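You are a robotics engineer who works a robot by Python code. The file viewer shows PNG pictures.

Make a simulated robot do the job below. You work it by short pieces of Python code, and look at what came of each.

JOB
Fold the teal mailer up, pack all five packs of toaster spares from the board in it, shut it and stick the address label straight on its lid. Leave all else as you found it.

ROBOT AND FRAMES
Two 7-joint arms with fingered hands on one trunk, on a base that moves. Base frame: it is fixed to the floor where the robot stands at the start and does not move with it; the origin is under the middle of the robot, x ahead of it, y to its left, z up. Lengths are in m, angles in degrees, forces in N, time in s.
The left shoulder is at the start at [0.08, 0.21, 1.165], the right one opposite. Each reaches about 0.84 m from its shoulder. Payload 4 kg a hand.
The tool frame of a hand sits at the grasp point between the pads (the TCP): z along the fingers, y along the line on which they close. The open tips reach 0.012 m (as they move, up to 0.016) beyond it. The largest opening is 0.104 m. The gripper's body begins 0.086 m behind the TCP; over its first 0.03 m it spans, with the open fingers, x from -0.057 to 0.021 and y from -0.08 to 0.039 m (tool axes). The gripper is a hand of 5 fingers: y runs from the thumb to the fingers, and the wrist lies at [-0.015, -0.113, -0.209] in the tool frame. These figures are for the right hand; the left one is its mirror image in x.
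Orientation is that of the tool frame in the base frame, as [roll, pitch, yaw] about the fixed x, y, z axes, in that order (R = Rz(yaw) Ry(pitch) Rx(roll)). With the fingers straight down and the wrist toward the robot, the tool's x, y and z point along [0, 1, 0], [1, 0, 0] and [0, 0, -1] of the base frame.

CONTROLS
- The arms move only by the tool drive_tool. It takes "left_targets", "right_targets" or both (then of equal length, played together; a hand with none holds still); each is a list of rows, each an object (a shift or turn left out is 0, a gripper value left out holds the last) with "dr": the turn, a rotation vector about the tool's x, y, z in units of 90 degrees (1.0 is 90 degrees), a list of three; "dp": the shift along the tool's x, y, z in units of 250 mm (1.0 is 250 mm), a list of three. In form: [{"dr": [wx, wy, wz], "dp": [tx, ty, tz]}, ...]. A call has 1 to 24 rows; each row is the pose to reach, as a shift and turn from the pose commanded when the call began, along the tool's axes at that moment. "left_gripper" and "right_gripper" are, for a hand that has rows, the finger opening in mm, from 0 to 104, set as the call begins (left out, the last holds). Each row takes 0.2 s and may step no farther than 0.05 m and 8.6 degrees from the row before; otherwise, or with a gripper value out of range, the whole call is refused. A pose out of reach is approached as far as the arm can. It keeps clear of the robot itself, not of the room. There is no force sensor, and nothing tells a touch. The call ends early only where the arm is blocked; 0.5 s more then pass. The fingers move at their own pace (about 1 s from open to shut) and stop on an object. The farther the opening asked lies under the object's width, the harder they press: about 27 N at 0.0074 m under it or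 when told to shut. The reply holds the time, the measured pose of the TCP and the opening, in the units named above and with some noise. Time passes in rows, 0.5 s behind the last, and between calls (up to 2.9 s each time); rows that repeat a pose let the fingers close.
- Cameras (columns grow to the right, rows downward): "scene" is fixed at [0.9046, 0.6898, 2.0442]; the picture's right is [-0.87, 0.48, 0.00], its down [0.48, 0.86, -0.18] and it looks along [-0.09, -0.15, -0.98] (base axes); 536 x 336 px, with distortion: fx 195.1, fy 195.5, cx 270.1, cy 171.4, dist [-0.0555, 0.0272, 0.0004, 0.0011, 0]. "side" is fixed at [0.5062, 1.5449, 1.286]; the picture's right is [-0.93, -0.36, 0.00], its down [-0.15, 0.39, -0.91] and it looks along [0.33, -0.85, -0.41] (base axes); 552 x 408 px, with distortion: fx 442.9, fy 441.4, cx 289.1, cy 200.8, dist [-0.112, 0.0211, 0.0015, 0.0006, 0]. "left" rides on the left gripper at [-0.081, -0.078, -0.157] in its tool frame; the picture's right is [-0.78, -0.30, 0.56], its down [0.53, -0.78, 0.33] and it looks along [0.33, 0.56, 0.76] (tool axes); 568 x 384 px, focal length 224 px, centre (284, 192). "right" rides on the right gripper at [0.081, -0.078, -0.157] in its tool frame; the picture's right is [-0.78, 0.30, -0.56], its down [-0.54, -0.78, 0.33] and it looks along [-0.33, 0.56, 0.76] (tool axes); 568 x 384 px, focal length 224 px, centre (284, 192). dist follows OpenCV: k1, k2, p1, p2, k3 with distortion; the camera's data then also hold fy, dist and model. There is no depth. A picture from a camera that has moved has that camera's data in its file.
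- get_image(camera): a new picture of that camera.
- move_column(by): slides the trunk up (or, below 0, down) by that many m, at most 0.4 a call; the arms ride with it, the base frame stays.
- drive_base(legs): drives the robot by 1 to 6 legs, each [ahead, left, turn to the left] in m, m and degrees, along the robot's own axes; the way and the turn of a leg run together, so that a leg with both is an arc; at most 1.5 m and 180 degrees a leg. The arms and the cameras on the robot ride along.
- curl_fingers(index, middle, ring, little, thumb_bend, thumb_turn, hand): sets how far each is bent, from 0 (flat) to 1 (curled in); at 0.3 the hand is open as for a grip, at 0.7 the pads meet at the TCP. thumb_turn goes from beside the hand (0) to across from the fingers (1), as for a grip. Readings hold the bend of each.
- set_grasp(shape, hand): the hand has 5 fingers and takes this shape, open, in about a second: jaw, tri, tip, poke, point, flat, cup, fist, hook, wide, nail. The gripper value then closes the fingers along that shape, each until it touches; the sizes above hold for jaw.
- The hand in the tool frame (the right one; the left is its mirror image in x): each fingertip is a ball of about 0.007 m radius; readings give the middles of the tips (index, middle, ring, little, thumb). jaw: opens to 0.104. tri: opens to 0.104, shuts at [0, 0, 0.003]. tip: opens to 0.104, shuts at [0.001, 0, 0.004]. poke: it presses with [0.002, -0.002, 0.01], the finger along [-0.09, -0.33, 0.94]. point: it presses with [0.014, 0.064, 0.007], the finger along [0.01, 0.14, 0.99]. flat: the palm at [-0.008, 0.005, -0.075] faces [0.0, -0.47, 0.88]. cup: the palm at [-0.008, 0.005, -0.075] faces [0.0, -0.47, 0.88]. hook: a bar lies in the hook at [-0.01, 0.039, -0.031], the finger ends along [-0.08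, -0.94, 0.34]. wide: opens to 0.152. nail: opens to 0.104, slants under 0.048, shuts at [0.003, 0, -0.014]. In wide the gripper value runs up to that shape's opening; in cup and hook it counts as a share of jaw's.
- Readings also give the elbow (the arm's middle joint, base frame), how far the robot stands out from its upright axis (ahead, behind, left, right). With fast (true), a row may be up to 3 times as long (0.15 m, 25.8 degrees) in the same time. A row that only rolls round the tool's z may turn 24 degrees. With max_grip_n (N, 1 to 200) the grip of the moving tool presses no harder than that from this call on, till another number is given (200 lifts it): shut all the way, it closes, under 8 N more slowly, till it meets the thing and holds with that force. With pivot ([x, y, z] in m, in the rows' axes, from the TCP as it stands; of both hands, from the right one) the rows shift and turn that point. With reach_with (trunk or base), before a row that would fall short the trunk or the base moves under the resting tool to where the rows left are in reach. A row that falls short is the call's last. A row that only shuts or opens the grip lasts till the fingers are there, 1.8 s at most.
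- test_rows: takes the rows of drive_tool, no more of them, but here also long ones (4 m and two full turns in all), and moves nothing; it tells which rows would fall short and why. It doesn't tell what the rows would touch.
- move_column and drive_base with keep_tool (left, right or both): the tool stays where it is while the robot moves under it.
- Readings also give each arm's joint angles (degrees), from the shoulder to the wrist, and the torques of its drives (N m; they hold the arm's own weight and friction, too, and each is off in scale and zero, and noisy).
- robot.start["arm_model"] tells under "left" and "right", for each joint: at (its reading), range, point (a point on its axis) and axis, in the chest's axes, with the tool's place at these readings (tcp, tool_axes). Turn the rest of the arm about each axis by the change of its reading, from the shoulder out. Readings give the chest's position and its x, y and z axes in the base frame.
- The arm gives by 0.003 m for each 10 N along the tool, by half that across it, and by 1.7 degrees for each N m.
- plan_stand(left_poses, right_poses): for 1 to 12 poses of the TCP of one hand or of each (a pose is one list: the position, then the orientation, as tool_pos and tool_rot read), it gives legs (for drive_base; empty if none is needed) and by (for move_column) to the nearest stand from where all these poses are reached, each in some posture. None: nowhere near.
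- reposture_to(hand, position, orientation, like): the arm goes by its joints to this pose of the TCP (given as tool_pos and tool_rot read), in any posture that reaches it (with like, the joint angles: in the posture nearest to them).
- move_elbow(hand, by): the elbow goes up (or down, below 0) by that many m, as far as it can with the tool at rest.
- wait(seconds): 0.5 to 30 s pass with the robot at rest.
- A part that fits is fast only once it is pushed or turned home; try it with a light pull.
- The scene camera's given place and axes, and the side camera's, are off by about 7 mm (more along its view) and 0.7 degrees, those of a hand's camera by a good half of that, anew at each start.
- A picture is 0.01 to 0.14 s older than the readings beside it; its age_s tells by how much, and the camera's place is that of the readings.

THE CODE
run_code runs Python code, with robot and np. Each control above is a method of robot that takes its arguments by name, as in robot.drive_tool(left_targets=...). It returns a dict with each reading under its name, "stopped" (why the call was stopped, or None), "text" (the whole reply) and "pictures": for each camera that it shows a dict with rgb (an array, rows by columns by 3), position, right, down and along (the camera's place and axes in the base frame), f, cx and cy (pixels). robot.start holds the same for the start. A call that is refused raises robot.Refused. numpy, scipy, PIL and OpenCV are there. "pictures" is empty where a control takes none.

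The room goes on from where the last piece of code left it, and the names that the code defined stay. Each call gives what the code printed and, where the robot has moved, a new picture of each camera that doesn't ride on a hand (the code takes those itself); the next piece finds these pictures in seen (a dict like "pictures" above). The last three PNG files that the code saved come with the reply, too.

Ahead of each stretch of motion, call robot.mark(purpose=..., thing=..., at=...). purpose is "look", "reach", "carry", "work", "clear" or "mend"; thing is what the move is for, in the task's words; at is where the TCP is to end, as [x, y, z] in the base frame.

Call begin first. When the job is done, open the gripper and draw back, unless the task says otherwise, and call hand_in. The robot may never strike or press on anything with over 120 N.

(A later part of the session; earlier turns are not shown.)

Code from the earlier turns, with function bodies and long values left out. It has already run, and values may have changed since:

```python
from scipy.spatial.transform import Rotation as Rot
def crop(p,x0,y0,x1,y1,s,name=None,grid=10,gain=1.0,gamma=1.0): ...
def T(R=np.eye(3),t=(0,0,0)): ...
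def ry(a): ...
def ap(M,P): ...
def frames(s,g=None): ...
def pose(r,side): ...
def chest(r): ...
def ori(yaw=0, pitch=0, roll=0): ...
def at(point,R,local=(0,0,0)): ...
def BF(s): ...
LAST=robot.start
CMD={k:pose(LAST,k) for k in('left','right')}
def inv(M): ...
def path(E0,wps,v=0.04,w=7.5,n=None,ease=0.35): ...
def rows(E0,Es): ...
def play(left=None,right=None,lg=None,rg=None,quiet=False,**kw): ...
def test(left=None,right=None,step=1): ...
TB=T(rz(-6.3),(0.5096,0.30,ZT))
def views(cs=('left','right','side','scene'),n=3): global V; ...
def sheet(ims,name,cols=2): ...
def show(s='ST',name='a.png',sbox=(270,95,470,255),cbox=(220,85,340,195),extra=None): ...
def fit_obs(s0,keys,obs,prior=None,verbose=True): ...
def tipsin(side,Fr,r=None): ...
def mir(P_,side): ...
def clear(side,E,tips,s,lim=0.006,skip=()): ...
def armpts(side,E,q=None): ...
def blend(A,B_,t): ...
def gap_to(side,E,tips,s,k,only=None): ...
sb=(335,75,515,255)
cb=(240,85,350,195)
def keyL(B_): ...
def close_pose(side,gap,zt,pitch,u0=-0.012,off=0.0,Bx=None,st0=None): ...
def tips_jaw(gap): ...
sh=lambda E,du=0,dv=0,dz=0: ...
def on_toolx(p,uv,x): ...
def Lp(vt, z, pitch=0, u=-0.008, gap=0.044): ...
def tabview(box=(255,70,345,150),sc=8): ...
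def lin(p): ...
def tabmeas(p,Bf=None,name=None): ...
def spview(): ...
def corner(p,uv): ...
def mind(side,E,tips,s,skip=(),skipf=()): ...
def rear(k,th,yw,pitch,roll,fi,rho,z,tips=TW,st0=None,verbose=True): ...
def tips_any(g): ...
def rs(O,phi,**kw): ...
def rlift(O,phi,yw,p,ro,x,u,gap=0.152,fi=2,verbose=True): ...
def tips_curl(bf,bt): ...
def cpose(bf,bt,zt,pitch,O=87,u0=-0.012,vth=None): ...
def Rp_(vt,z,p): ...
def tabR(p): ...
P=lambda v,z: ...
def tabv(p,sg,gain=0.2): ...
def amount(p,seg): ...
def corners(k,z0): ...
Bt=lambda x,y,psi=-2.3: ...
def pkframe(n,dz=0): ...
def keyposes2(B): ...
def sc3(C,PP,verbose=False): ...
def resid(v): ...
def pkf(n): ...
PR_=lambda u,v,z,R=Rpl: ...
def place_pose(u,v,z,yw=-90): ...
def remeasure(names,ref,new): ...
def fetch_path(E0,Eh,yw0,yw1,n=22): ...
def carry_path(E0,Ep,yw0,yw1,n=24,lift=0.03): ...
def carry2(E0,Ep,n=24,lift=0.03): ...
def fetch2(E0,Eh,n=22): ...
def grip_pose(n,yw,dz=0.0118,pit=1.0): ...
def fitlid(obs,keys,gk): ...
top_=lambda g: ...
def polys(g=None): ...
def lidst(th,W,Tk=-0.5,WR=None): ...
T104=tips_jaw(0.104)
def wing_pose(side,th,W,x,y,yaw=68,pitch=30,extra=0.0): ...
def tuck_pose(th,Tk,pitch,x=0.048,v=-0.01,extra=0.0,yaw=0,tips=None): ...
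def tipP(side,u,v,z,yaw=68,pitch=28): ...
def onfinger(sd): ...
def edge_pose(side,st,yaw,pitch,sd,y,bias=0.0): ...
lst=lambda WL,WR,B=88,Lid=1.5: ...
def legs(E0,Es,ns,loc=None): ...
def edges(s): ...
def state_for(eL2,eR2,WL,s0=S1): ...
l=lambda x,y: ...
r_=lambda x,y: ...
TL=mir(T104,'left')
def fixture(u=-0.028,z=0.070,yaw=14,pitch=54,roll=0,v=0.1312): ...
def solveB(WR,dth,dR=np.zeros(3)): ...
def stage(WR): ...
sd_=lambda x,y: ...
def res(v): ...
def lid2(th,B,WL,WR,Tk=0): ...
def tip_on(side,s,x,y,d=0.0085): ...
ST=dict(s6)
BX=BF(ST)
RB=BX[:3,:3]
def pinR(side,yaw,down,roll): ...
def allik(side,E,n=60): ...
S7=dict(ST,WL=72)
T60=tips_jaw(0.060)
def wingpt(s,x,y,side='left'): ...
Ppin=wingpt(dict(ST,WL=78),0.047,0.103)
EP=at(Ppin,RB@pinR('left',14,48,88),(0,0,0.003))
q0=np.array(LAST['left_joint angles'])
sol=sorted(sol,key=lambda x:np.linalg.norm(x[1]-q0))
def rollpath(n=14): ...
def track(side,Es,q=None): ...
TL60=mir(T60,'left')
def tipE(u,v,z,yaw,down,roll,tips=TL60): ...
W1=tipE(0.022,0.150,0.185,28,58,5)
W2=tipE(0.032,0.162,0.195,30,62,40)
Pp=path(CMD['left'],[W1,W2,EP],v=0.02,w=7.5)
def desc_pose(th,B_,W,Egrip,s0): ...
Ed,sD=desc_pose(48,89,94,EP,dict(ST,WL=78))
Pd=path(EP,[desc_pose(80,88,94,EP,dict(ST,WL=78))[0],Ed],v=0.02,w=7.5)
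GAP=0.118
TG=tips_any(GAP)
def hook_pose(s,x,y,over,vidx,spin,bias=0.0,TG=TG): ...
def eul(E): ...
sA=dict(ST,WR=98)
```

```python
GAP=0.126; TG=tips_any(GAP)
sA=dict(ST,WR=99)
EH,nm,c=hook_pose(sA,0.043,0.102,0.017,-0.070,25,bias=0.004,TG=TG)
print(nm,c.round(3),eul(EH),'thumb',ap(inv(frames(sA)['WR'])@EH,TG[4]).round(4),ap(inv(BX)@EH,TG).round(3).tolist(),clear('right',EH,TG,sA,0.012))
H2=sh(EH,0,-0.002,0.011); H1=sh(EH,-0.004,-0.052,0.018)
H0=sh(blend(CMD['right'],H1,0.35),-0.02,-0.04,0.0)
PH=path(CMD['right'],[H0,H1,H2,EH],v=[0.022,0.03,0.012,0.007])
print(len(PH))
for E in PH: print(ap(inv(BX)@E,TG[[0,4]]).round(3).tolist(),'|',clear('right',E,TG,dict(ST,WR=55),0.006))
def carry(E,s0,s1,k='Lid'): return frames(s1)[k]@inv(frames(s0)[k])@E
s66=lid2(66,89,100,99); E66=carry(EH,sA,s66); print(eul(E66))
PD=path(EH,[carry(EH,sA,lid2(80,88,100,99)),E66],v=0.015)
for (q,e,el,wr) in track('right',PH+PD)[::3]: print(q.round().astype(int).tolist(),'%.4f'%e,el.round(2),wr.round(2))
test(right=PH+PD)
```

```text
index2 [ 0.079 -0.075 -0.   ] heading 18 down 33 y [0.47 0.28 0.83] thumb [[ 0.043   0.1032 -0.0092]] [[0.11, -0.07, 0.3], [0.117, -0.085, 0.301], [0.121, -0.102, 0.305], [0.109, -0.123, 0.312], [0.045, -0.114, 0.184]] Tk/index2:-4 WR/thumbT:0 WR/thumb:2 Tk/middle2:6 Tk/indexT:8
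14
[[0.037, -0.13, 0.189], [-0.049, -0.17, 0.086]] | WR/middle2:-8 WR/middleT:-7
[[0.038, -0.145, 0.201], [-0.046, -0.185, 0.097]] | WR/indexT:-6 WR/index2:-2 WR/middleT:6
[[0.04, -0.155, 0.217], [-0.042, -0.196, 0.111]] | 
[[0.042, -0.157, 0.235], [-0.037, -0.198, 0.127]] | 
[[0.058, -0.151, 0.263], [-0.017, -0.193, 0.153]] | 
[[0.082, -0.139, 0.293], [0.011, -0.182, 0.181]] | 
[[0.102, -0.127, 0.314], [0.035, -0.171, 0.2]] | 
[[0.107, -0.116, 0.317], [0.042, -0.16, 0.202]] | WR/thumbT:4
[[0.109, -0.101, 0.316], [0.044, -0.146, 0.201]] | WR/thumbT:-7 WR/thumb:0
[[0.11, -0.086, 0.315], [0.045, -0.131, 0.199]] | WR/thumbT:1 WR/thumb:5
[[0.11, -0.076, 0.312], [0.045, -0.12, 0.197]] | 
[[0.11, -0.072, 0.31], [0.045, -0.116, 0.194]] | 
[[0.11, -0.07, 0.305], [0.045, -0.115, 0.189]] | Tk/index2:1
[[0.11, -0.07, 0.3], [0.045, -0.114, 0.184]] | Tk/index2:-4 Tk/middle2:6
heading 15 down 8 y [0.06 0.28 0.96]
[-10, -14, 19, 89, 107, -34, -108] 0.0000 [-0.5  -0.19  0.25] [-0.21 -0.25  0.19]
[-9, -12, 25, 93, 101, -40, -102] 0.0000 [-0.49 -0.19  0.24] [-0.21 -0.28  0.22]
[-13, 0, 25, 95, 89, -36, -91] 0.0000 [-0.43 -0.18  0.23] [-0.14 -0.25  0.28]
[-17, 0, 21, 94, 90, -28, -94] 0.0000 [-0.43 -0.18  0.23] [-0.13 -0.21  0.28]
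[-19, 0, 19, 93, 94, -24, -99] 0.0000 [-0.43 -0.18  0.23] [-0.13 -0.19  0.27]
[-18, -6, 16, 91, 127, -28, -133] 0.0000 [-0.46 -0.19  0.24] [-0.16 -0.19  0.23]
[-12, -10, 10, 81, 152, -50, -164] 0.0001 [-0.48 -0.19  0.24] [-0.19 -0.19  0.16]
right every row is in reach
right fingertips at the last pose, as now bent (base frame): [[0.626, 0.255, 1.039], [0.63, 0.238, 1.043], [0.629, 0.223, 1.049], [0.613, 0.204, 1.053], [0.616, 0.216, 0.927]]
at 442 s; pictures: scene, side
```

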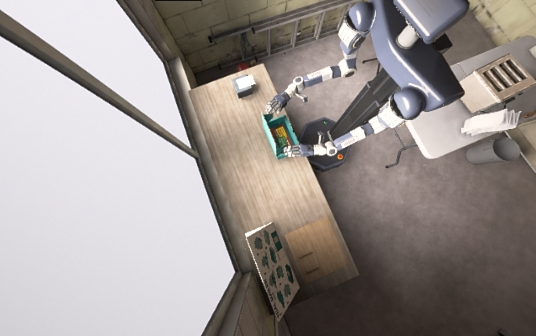

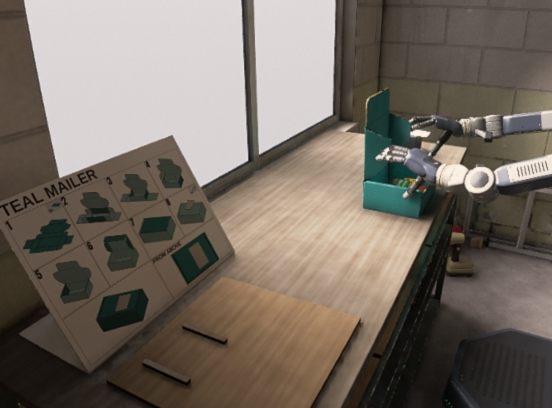

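```python
EH,nm,c=hook_pose(sA,0.041,0.102,0.017,-0.066,36,bias=0.003,TG=TG)
print(nm,c.round(3),eul(EH),'thumb',ap(inv(frames(sA)['WR'])@EH,TG[4]).round(4),ap(inv(BX)@EH,TG).round(3).tolist(),clear('right',EH,TG,sA,0.012))
H2=sh(EH,0,-0.003,0.011); H1=sh(EH,-0.004,-0.052,0.018)
H0=sh(blend(CMD['right'],H1,0.33),-0.028,-0.05,0.0)
PH=path(CMD['right'],[H0,H1,H2,EH],v=[0.022,0.03,0.012,0.006])
print([clear('right',E,TG,dict(ST,WR=55),0.004) for E in PH])
E66=carry(EH,sA,lid2(66,89,100,99)); PD=path(EH,[carry(EH,sA,lid2(80,88,100,99)),E66],v=0.015)
for (q,e,el,wr) in track('right',PH+PD)[-8::3]: print(q.round().astype(int).tolist(),'%.4f'%e,el.round(2),wr.round(2))
robot.mark(purpose='mend',thing='teal mailer (lid and right wing)',at=EH[:3,3].round(3).tolist())
r=play(right=PH,rg=126)
views(); show(sA,'a.png',sb,cb)
for side in('left','right'): print(side,tipsin(side,BX).round(4).tolist(),LAST[side+'_bend'])
sheet([crop(V['left'],200,0,568,384,2.4,None,20,gain=2.0),crop(V['right'],100,50,438,384,2.4,None,20,gain=1.8)],'b.png')
sheet([crop(V['side'],340,55,480,240,5.5,None,10),crop(V['scene'],250,90,320,175,11,None,10)],'c.png')
```

```text
index2 [ 0.079 -0.074 -0.001] heading 30 down 34 y [0.46 0.31 0.83] thumb [[ 0.041   0.1042 -0.0092]] [[0.11, -0.066, 0.3], [0.119, -0.08, 0.301], [0.126, -0.096, 0.303], [0.118, -0.119, 0.309], [0.047, -0.115, 0.185]] Tk/index2:-3 WR/thumbT:0 WR/thumb:3 Tk/middle2:8 Tk/indexT:8
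['WR/middle2:-8 WR/middleT:-7', 'WR/indexT:-6 WR/index2:0', '', '', '', '', '', '', 'WR/thumbT:1', 'WR/thumbT:-8 WR/thumb:0', 'WR/thumbT:3', '', '', 'Tk/index2:1', 'Tk/index2:-3']
[-19, 5, 27, 89, 89, -42, -91] 0.0001 [-0.41 -0.17  0.23] [-0.11 -0.23  0.27]
[-20, -1, 27, 88, 108, -42, -111] 0.0000 [-0.44 -0.18  0.23] [-0.14 -0.23  0.24]
[-20, -7, 24, 81, 135, -55, -144] 0.0000 [-0.47 -0.19  0.24] [-0.17 -0.23  0.18]
reply: ["right joints allow a turn about the tool's z of: [30.0, -300.0]"]
left pos [-0.0063  0.128   0.1144] lag mm [-1.1  1.5  0.8] deg 0.2 gap 0.1004 q [21, -20, -16, 86, 130, -29, -139] tq [-1.07, 0.78, -0.44, 6.18, 0.24, -1.18, -0.17]
right pos [ 0.0823 -0.0934  0.2437] lag mm [-0.1 -1.7  2.2] deg 0.4 gap 0.1257 q [-19, 4, 27, 89, 90, -41, -91] tq [-0.89, 5.91, -0.5, 6.82, 1.04, -0.61, 0.28]
t 446.0 stopped None
left [[0.0292, 0.1107, 0.1577], [0.0356, 0.1266, 0.157], [0.0384, 0.1437, 0.1588], [0.027, 0.1631, 0.1692], [-0.0402, 0.1382, 0.0674]] [0.31, 0.3, 0.3, 0.3, 0.17, 0.97]
right [[0.1083, -0.0683, 0.3026], [0.1178, -0.0825, 0.3036], [0.1247, -0.0969, 0.306], [0.1162, -0.1191, 0.3128], [0.0461, -0.1178, 0.1882]] [0.24, 0.24, 0.22, 0.2, 0.0, 1.0]
at 446 s; pictures: scene, side, a.png, b.png, c.png
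```

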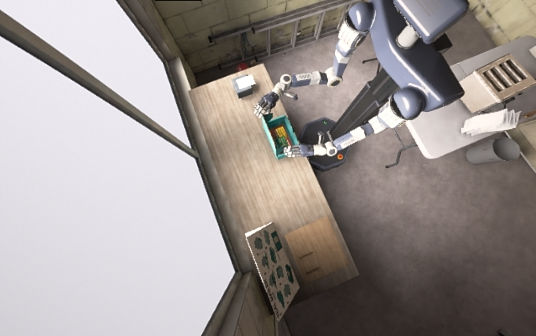

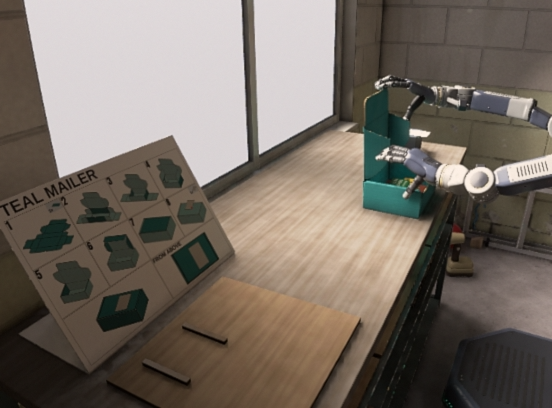

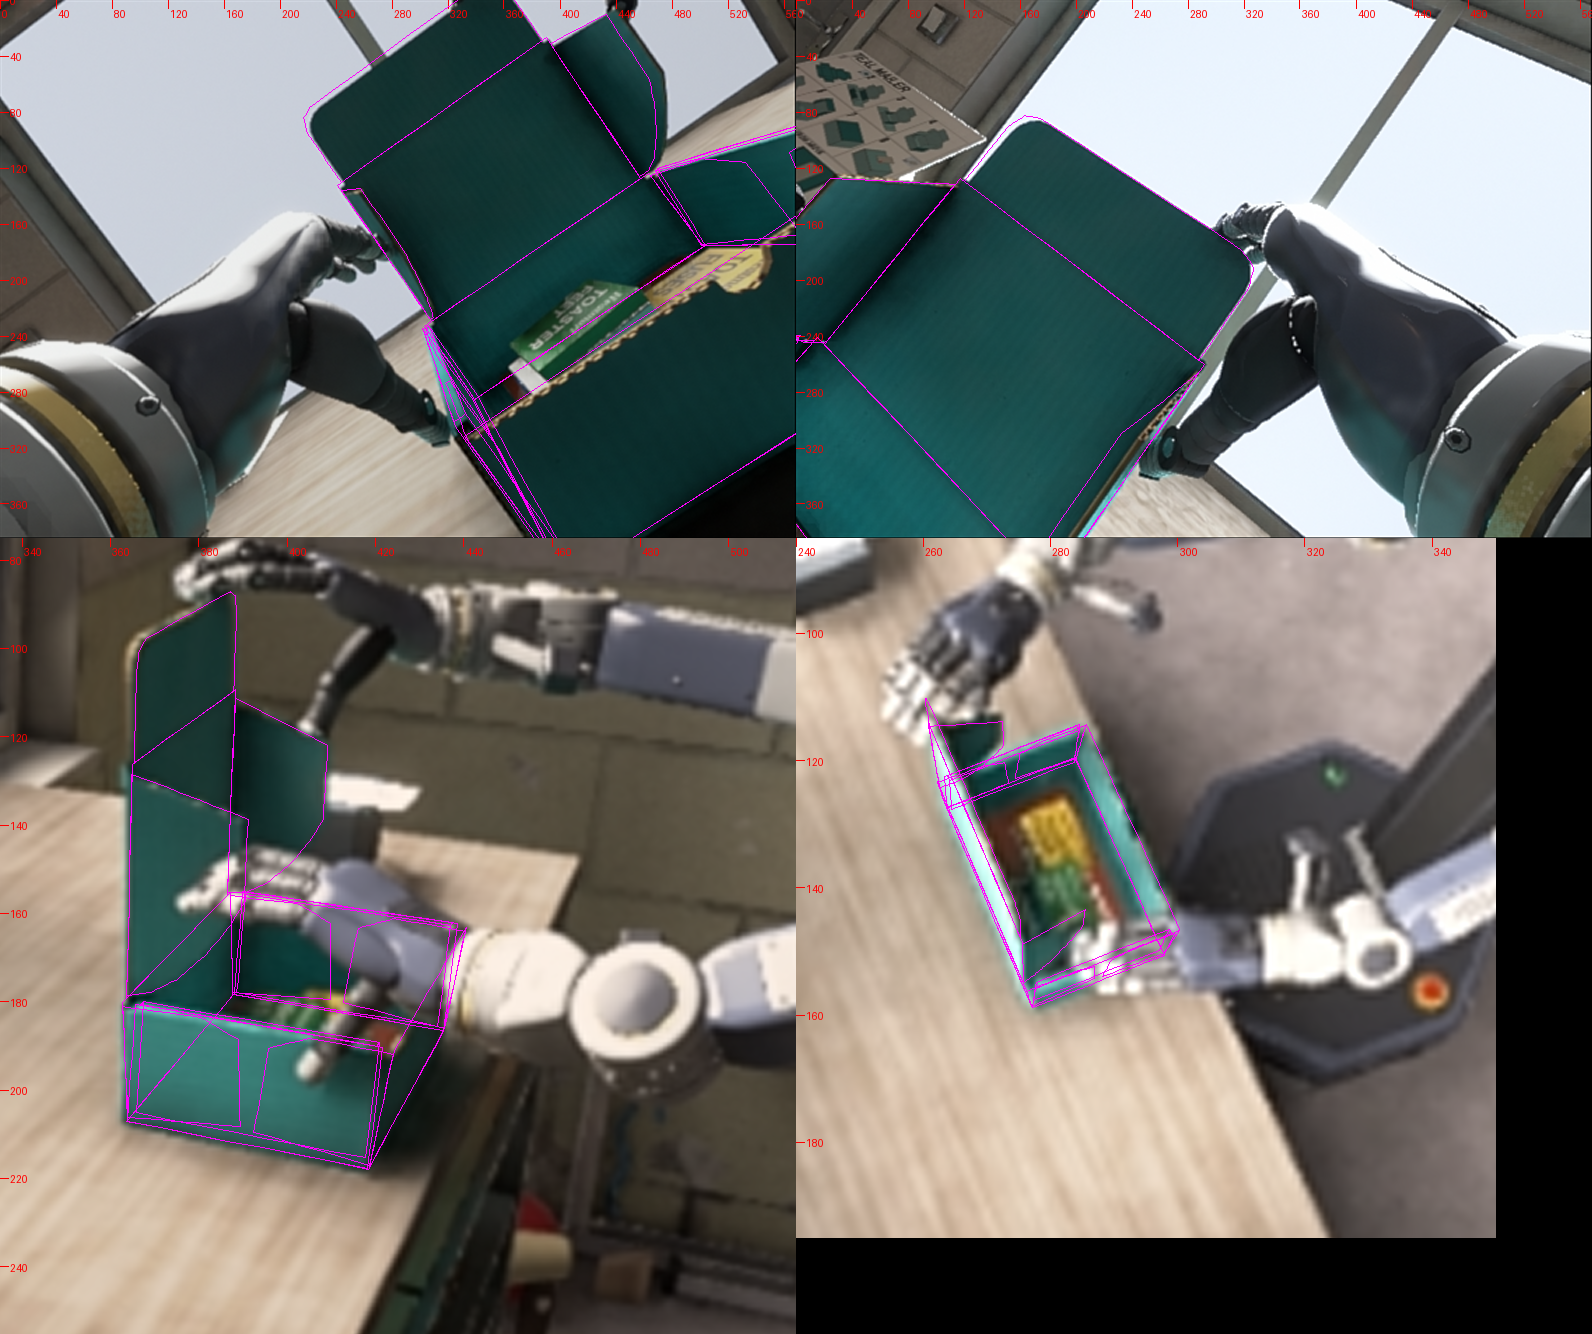

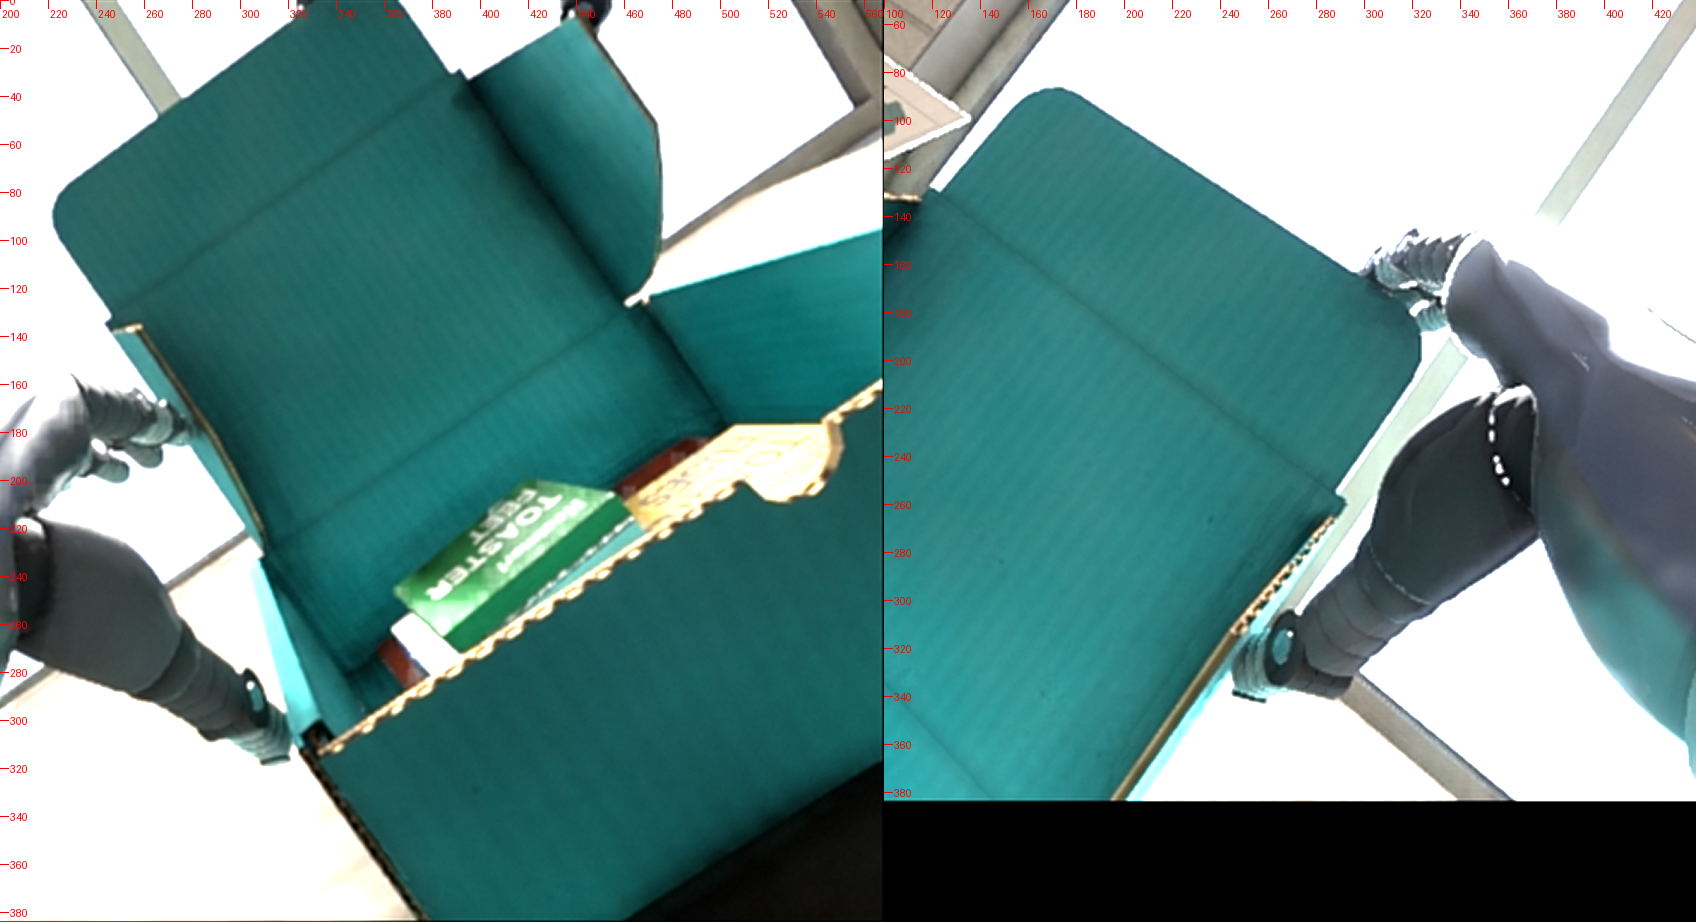

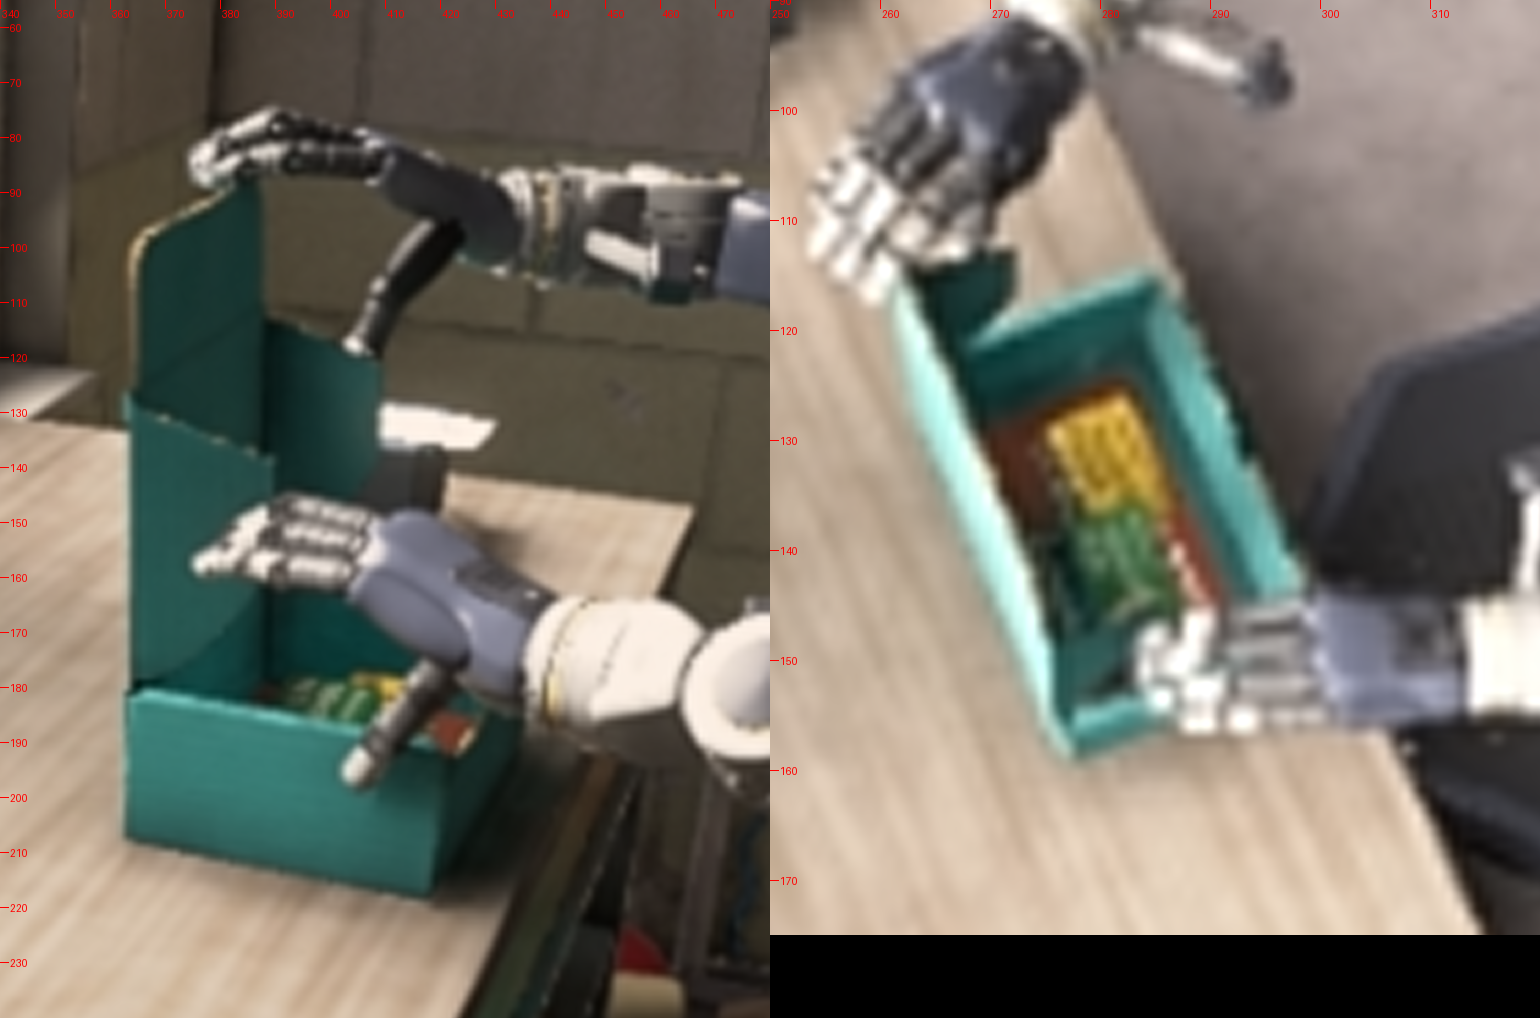

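```python
L_,R_,S_,C_=V['left'],V['right'],V['side'],V['scene']
r2=lambda x,y:(100+(x-884)/2.4,50+y/2.4); sd2=lambda x,y:(340+x/5.5,55+y/5.5)
obs=[(L_,'WL',(0.069,-0.118),l(139,328)),(L_,'Lid',(0,0.112),l(264,555)),(L_,'Lid',(0,-0.112),l(625,304)),(L_,'Lid',(0.149,-0.112),l(461,69)),(L_,'WR',(0.069,0.066),l(656,124)),(L_,'WR',(0.069,0.118),l(583,18)),(L_,'Lid',(0.149,0.112),l(105,324)),
(R_,'WR',(0.069,0.118),r2(1238,631)),(R_,'Lid',(0.149,-0.112),r2(1345,500)),(R_,'Lid',(0.149,0.112),r2(931,187)),(R_,'Tk',((0.071,-0.08),(0.071,0.08)),r2(1200,170)),(L_,'Tk',((0.071,-0.08),(0.071,0.08)),l(170,106)),
(S_,'base',(-0.0765,0.123),sd2(430,898)),(S_,'base',(0.0765,0.123),sd2(124,838)),(S_,'Lid',(0.149,0.112),sd2(124,394)),(S_,'WL',(0.069,-0.118),sd2(274,458)),(S_,'WR',(0.069,0.118),sd2(381,362)),
(L_,'F',((0.079,-0.12),(0.079,0.12)),l(600,578)),(L_,'F',(0.079,-0.12),l(319,753)),(L_,'F',((0,-0.12),(0,0.12)),l(750,838))]
s7=fit_obs(ST,['x','y','yaw','B','Lid','WL','WR','F'],obs)
B7=BF(s7); print(ap(inv(TB),B7[:3,3]).round(3),'shift',ap(inv(BX),B7[:3,3]).round(4))
print('L on wing',ap(inv(frames(s7)['WL'])@BX,tipsin('left',BX)[0]).round(4),'R thumb',ap(inv(frames(s7)['WR'])@BX,tipsin('right',BX)[4]).round(4),'R tips on Tk',ap(inv(frames(s7)['Tk'])@BX,tipsin('right',BX)[:2]).round(4))
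print(clear('right',pose(LAST,'right'),np.array(LAST['right_fingertips']),s7,0.01))
sheet([crop(V['right'],270,130,360,220,9,None,10,gain=1.3),crop(V['side'],365,68,415,108,18,None,10,gain=1.3)],'a.png')
```

```text
x 0.6249(0.001) y 0.3261(0.0005) yaw -6.524(0.2) B 81.96(1) Lid 5.221(2) WL 101.4(1) WR 91.57(0.9) F 84.62(1) | res [-0.7 -1.9 -1.3 -2.1 -2.7  0.9 -2.3 -0.6 -1.9 -0.5 -3.  -2.5 -1.6 -2.
 -0.3  6.7  0.6  2.5  0.7  1.4  1.9 -0.6  0.6 -0.1  1.5 -0.2  1.2 -0.4
  0.2  0.1  0.1  0.2  2.1  0.   0.9  0.1]
[[0.112 0.039 0.   ]] shift [[-0.0015 -0.0003  0.    ]]
L on wing [[ 0.0599 -0.0759 -0.0114]] R thumb [[ 0.0447  0.1072 -0.0066]] R tips on Tk [[ 0.0755 -0.0676 -0.0115]
 [ 0.0769 -0.0818 -0.021 ]]
WR/thumbT:-2 Tk/index2:-1 WR/thumb:-1 Tk/indexT:4 Tk/middle2:8
at 446 s; pictures: a.png
```

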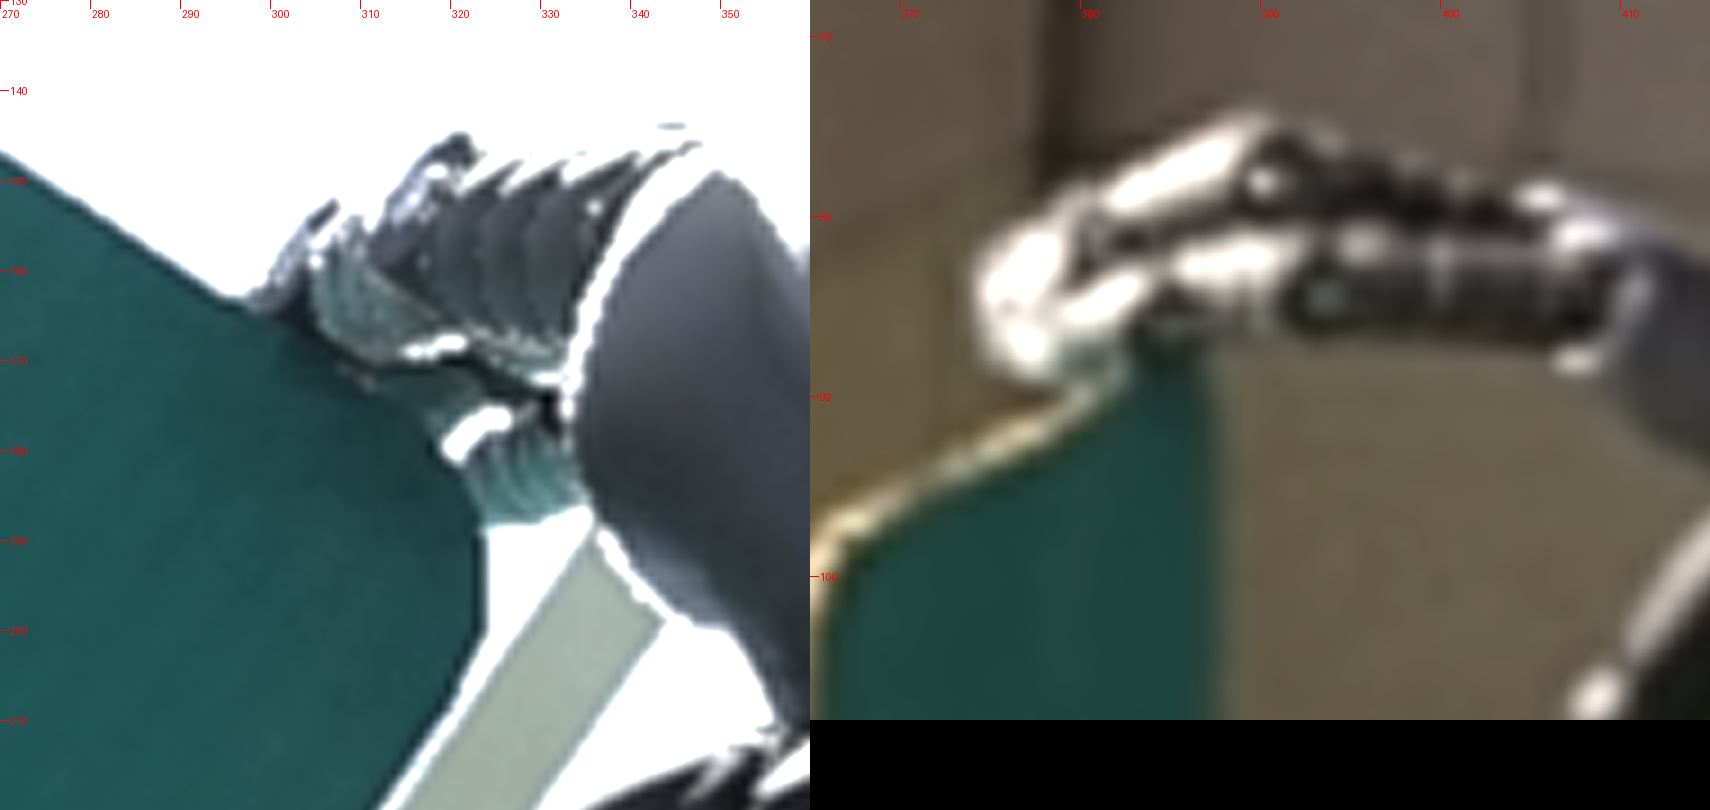

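```python
S7=dict(s7); ST=dict(s7); BX=BF(ST); RB=BX[:3,:3]
pc=ap(frames(ST)['Tk'],(0.071,-0.074,0))[0]
def rot_about(E,p,axis,deg): 
    R=Rot.from_rotvec(np.array(axis,float)/np.linalg.norm(axis)*np.radians(deg)).as_matrix(); return T(R,p-R@p)@E
EH2=sh(rot_about(CMD['right'],pc,RB[:,0],2.3),0,0,-0.002)
print('thumb',ap(inv(BX)@CMD['right'],TG[4]).round(4),ap(inv(BX)@EH2,TG[4]).round(4))
def stB(th): return lid2(th,float(np.interp(th,[70,84,92.8],[87,85.5,82])),101,97)
def Rhook(th,lagdeg=0):
    s=stB(th); E=carry(EH2,ST,s); return rot_about(E,ap(frames(s)['Tk'],(0.071,-0.074,0))[0],RB[:,1],lagdeg)
def Lwing(th,x=0.049,y=0.082,o=(21,47,0)): return at(tip_on('left',stB(th),x,y,0.0105),RB@ori(-o[0],o[1],o[2]),TL[0])
for th in(88,82,74,66):
    E=Rhook(th); EL=Lwing(th); print(th,ap(inv(BX)@E,TG[[0,4]]).round(3).tolist(),ap(inv(BX)@EL,TL[[0,4]]).round(4).tolist(),clear('left',EL,T104,stB(th),0.008))
print('L now',ap(inv(BX)@CMD['left'],TL[[0,4]]).round(4).tolist())
```

```text
thumb [[ 0.0486 -0.114   0.1849]] [[ 0.0486 -0.1094  0.1814]]
88 [[0.09, -0.066, 0.3], [0.037, -0.109, 0.178]] [[0.0319, 0.1128, 0.1595], [-0.0424, 0.1478, 0.0731]] WL/indexT:2 WL/index2:6
82 [[0.065, -0.066, 0.299], [0.025, -0.109, 0.173]] [[0.0214, 0.1128, 0.1537], [-0.0529, 0.1478, 0.0674]] WL/indexT:2 WL/index2:6
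74 [[0.033, -0.066, 0.295], [0.011, -0.109, 0.164]] [[0.0105, 0.1128, 0.1446], [-0.0638, 0.1478, 0.0582]] WL/indexT:2 WL/index2:5
66 [[0.003, -0.066, 0.286], [-0.0, -0.109, 0.153]] [[0.0015, 0.1128, 0.1341], [-0.0728, 0.1478, 0.0478]] WL/indexT:2 WL/index2:5
L now [[0.0319, 0.11, 0.1576], [-0.0389, 0.137, 0.0657]]
at 446 s; pictures: none, as the robot has not moved
```

```python
Lw=lambda th,**k:sh(Lwing(th,**k),0,-0.001,0)
PR=[blend(CMD['right'],EH2,0.6),EH2]+[Rhook(t) for t in(91.3,89,86.5,84,82)]
L88=Lw(88,o=(19,49.5,-0.5))
PL=[CMD['left']]*2+[blend(CMD['left'],L88,t) for t in(0.3,0.8)]+[Lw(86.5,o=(19.5,49,0)),Lw(84,o=(20,48,0)),Lw(82)]
robot.mark(purpose='work',thing='teal mailer (lid)',at=Rhook(66)[:3,3].round(3).tolist())
r=play(left=PL,right=PR)
views(); show(stB(82),'a.png',(330,60,510,240),cb)
for side in('left','right'): print(side,tipsin(side,BX)[[0,4]].round(4).tolist(),LAST[side+'_bend'])
sheet([crop(V['left'],200,0,568,384,2.4,None,20,gain=2.0),crop(V['right'],0,50,368,384,2.4,None,20,gain=1.8)],'b.png')
sheet([crop(V['side'],340,55,480,240,5.5,None,10),crop(V['scene'],250,90,320,175,11,None,10)],'c.png')
```

```text
reply: ["left joints allow a turn about the tool's z of: [160.0, -20.0]", "right joints allow a turn about the tool's z of: [30.0, -130.0]"]
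left pos [-0.0179  0.1337  0.1126] lag mm [-1.8  1.1 -0. ] deg 0.1 gap 0.0993 q [12, -21, -7, 90, 117, -27, -125] tq [-0.81, 1.57, -0.28, 5.96, 0.38, -0.91, -0.22]
right pos [ 0.049  -0.0887  0.2368] lag mm [-0.1  0.1  0.9] deg 0.4 gap 0.1267 q [-20, -3, 26, 86, 119, -45, -121] tq [-0.92, 4.74, -0.36, 6.87, 0.46, -0.87, 0.32]
t 447.9 stopped None
left [[0.0197, 0.1124, 0.1537], [-0.0539, 0.1476, 0.0682]] [0.29, 0.3, 0.3, 0.3, 0.17, 0.97]
right [[0.0628, -0.0656, 0.3018], [0.0238, -0.1108, 0.1732]] [0.24, 0.24, 0.22, 0.19, 0.0, 1.0]
at 448 s; pictures: scene, side, a.png, b.png, c.png
```

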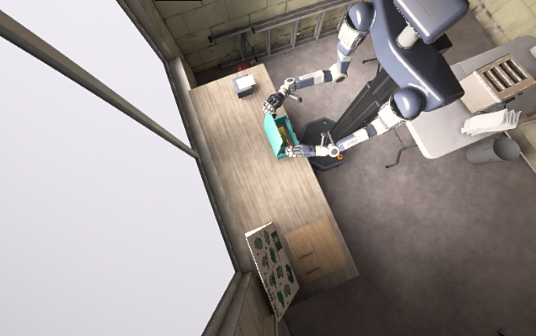

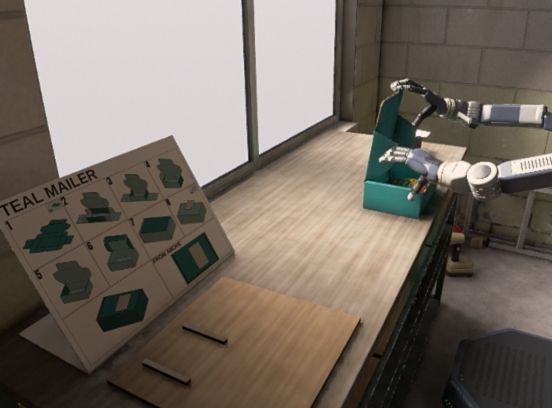

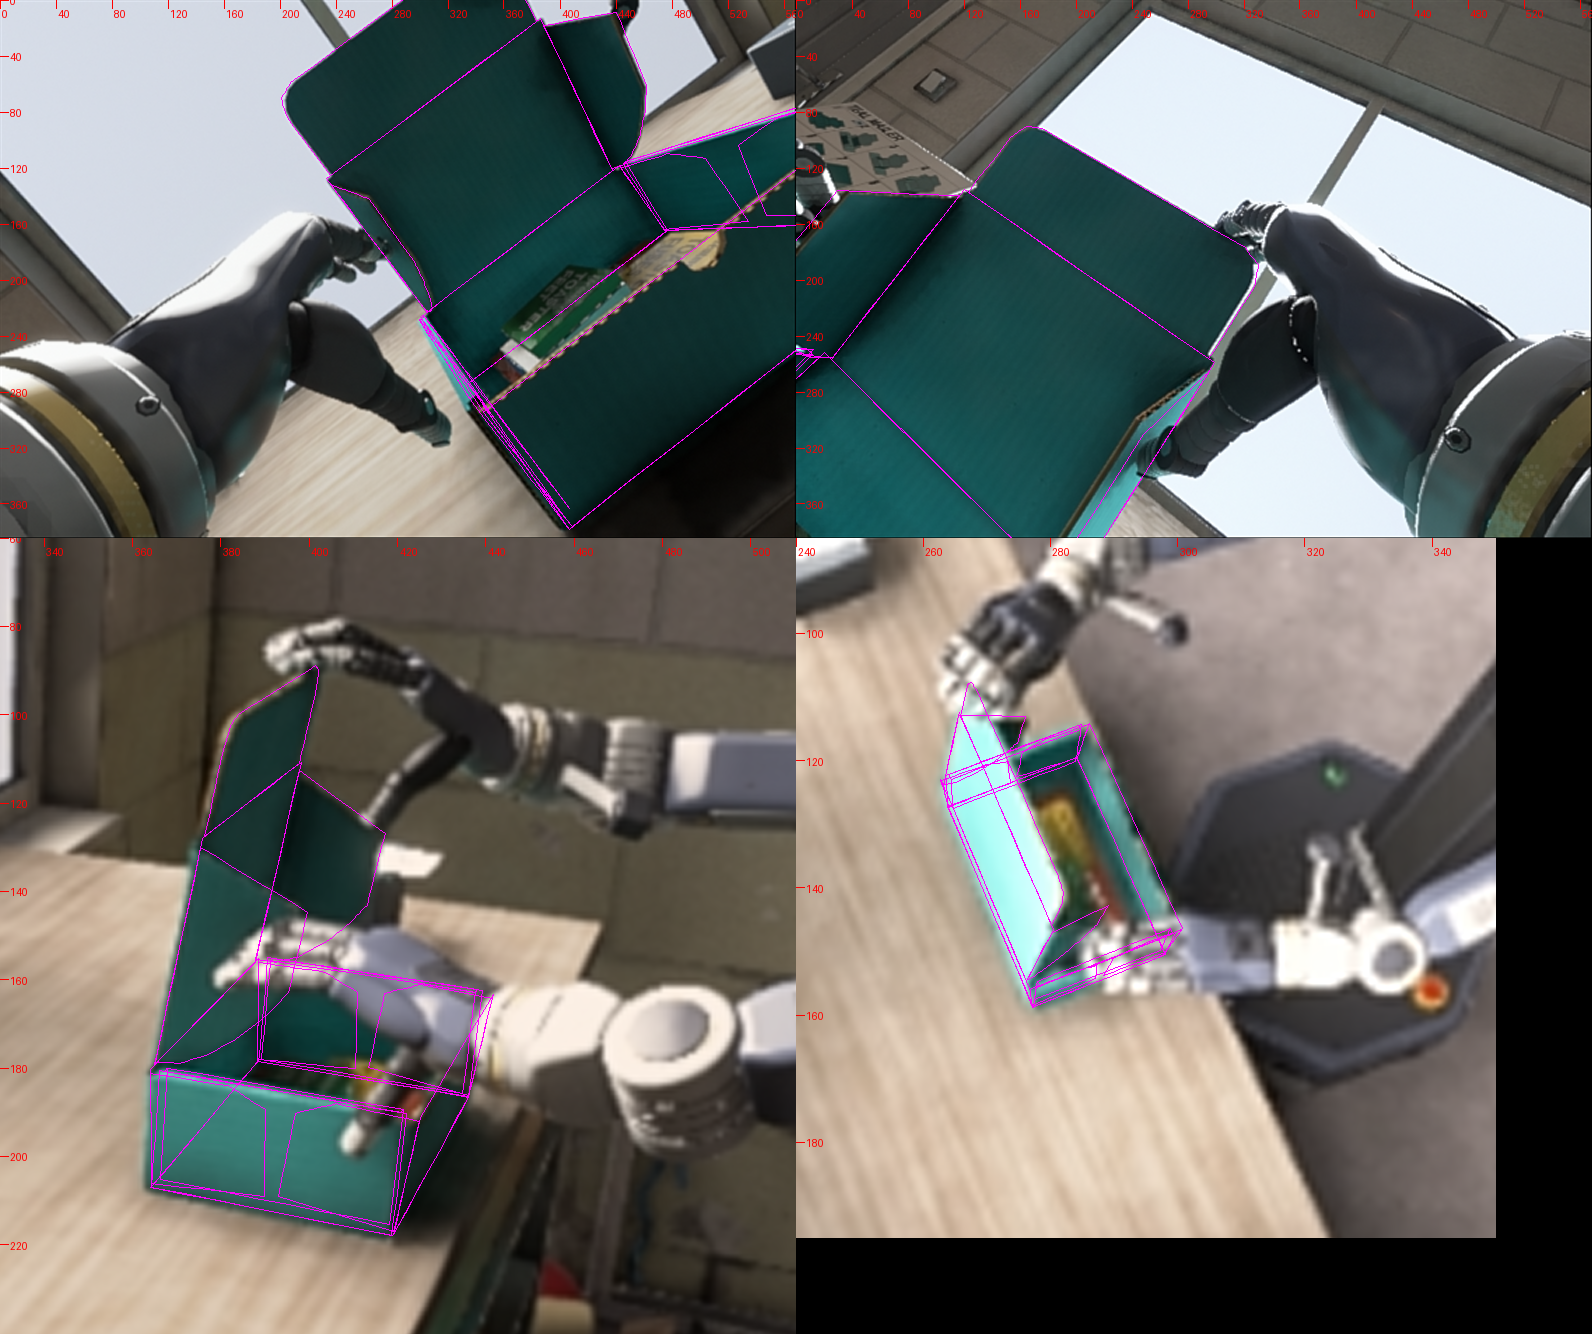

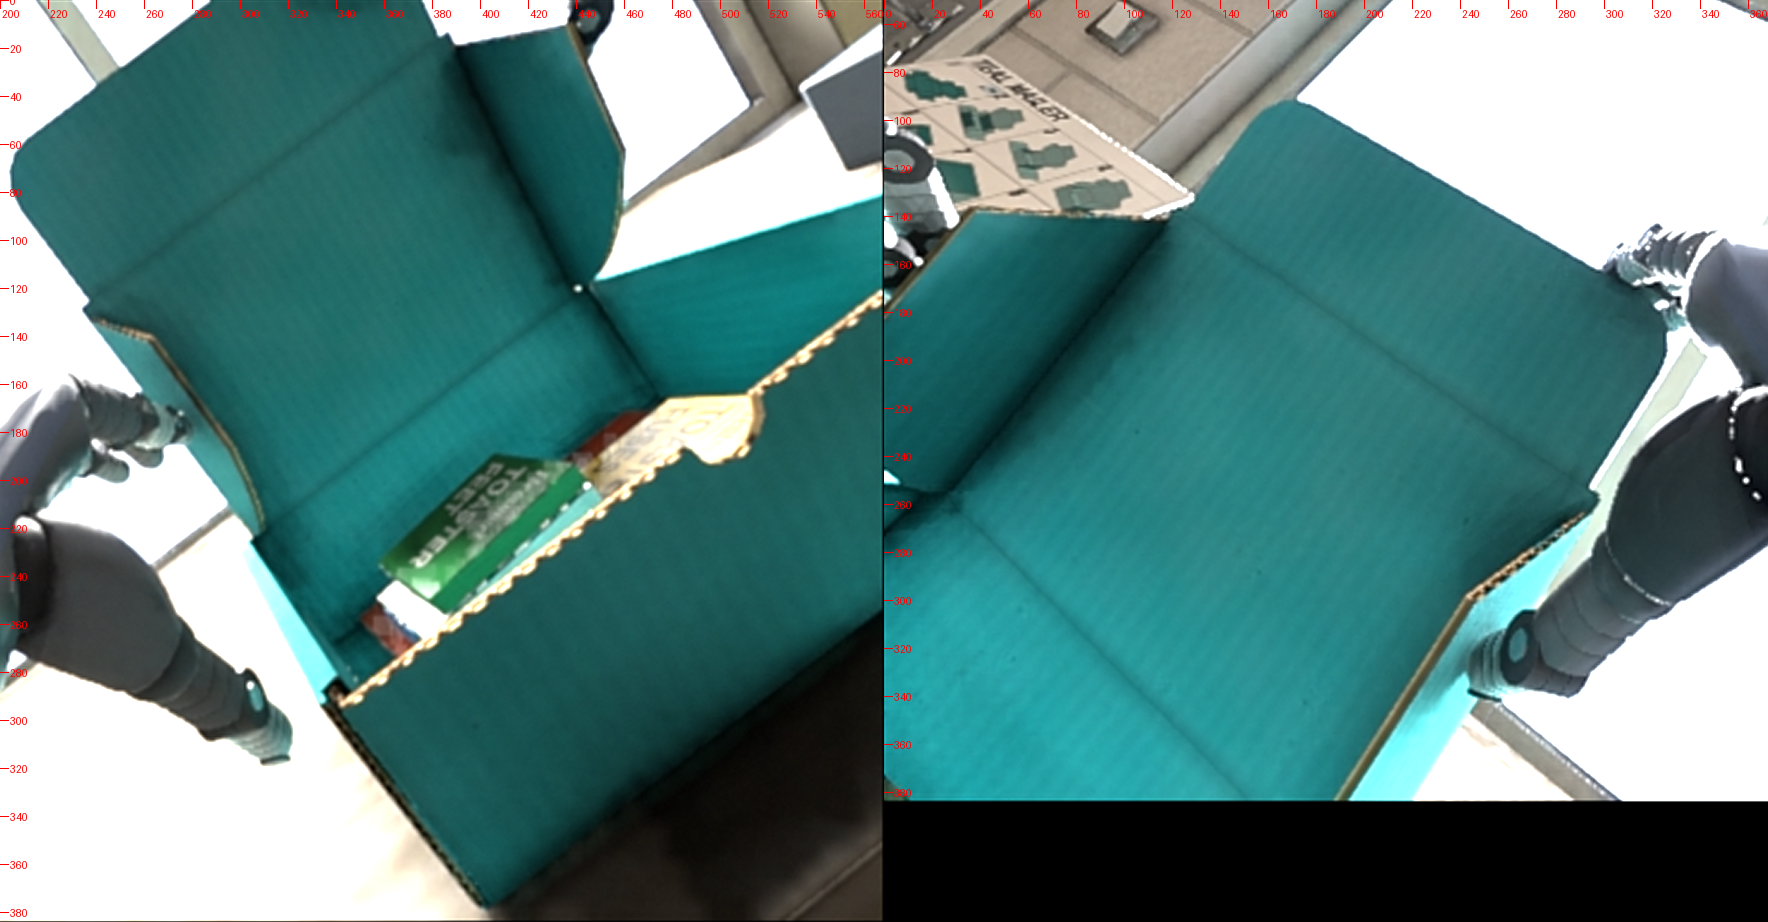

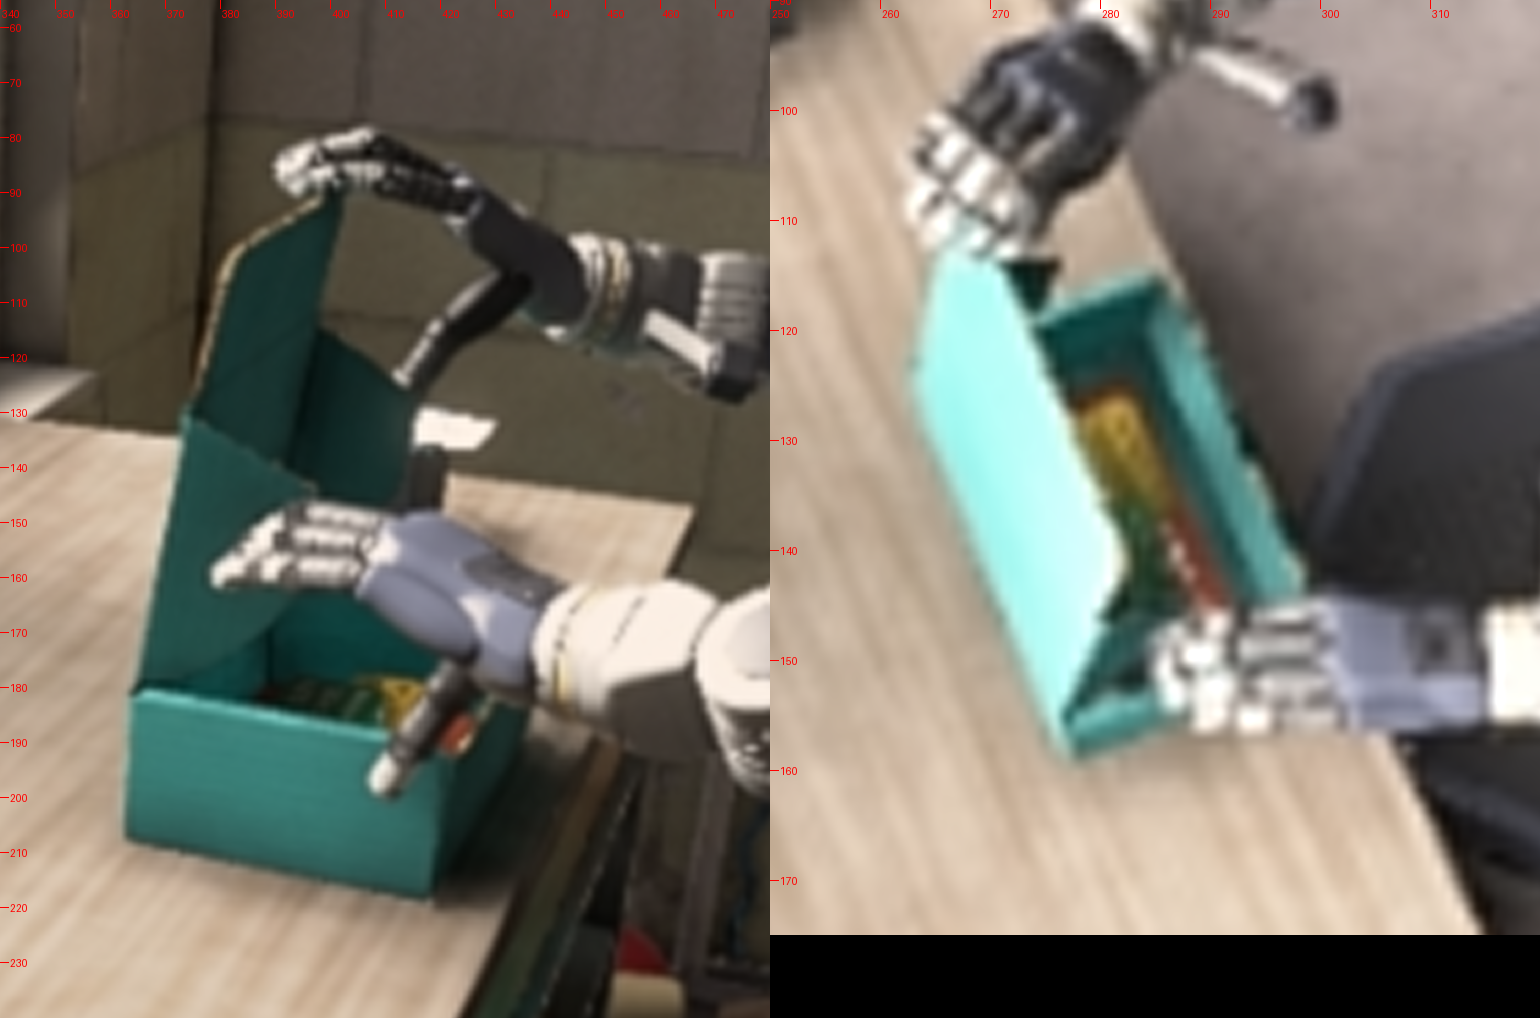

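```python
ths=[79.5,76,72,68,64.5,61.5,60]
PR=[Rhook(t,np.interp(t,[60,82],[7,0])) for t in ths]
PL=[Lw(t,o=(np.interp(t,[60,82],[24,21]),np.interp(t,[60,82],[42,47]),0)) for t in ths]
print(clear('right',PR[-1],TG,stB(60),0.01),ap(inv(frames(stB(60))['WR'])@PR[-1],TG[4]).round(3)); print(clear('left',PL[-1],T104,stB(60),0.01))
res_=robot.test_rows(right_targets=rows(CMD['right'],PR))['text']; print(res_[:60])
assert 'every row' in res_
robot.mark(purpose='work',thing='teal mailer (lid)',at=PR[-1][:3,3].round(3).tolist())
r=play(left=PL,right=PR)
views(); show(stB(60),'a.png',(330,60,510,240),cb)
for side in('left','right'): print(side,tipsin(side,BX)[[0,4]].round(4).tolist(),LAST[side+'_bend'])
sheet([crop(V['left'],170,0,568,384,2.4,None,20,gain=2.0),crop(V['right'],0,50,368,384,2.4,None,20,gain=1.8)],'b.png')
sheet([crop(V['side'],340,55,480,240,5.5,None,10),crop(V['scene'],250,90,320,175,11,None,10)],'c.png')
```

```text
WR/thumbT:-4 Tk/index2:-4 WR/thumb:-1 Tk/middle2:4 Tk/indexT:4 Tk/ring2:9 [[ 0.058  0.107 -0.005]]
WL/indexT:1 WL/index2:4
every row is in reach
right fingertips at the last pose, as 
reply: ["left joints allow a turn about the tool's z of: [150.0, -30.0]", "right joints allow a turn about the tool's z of: [60.0, -80.0]"]
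left pos [-0.0426  0.1373  0.0898] lag mm [0.6 1.4 1.5] deg 0.5 gap 0.0974 q [8, -23, -1, 90, 109, -30, -118] tq [-0.86, 0.85, -0.17, 6.28, 0.46, -0.79, -0.11]
right pos [-0.0168 -0.0892  0.2121] lag mm [-0.7 -0.4  2. ] deg 0.3 gap 0.1268 q [-17, -11, 20, 77, 142, -64, -151] tq [-0.49, 1.38, 0.06, 4.94, 0.06, 0.21, 0.16]
t 450.5 stopped None
left [[-0.0067, 0.1146, 0.1211], [-0.0808, 0.1546, 0.0486]] [0.35, 0.3, 0.3, 0.3, 0.18, 0.97]
right [[-0.0201, -0.0664, 0.2786], [-0.0248, -0.1104, 0.144]] [0.24, 0.24, 0.22, 0.18, 0.0, 1.0]
at 451 s; pictures: scene, side, a.png, b.png, c.png
```

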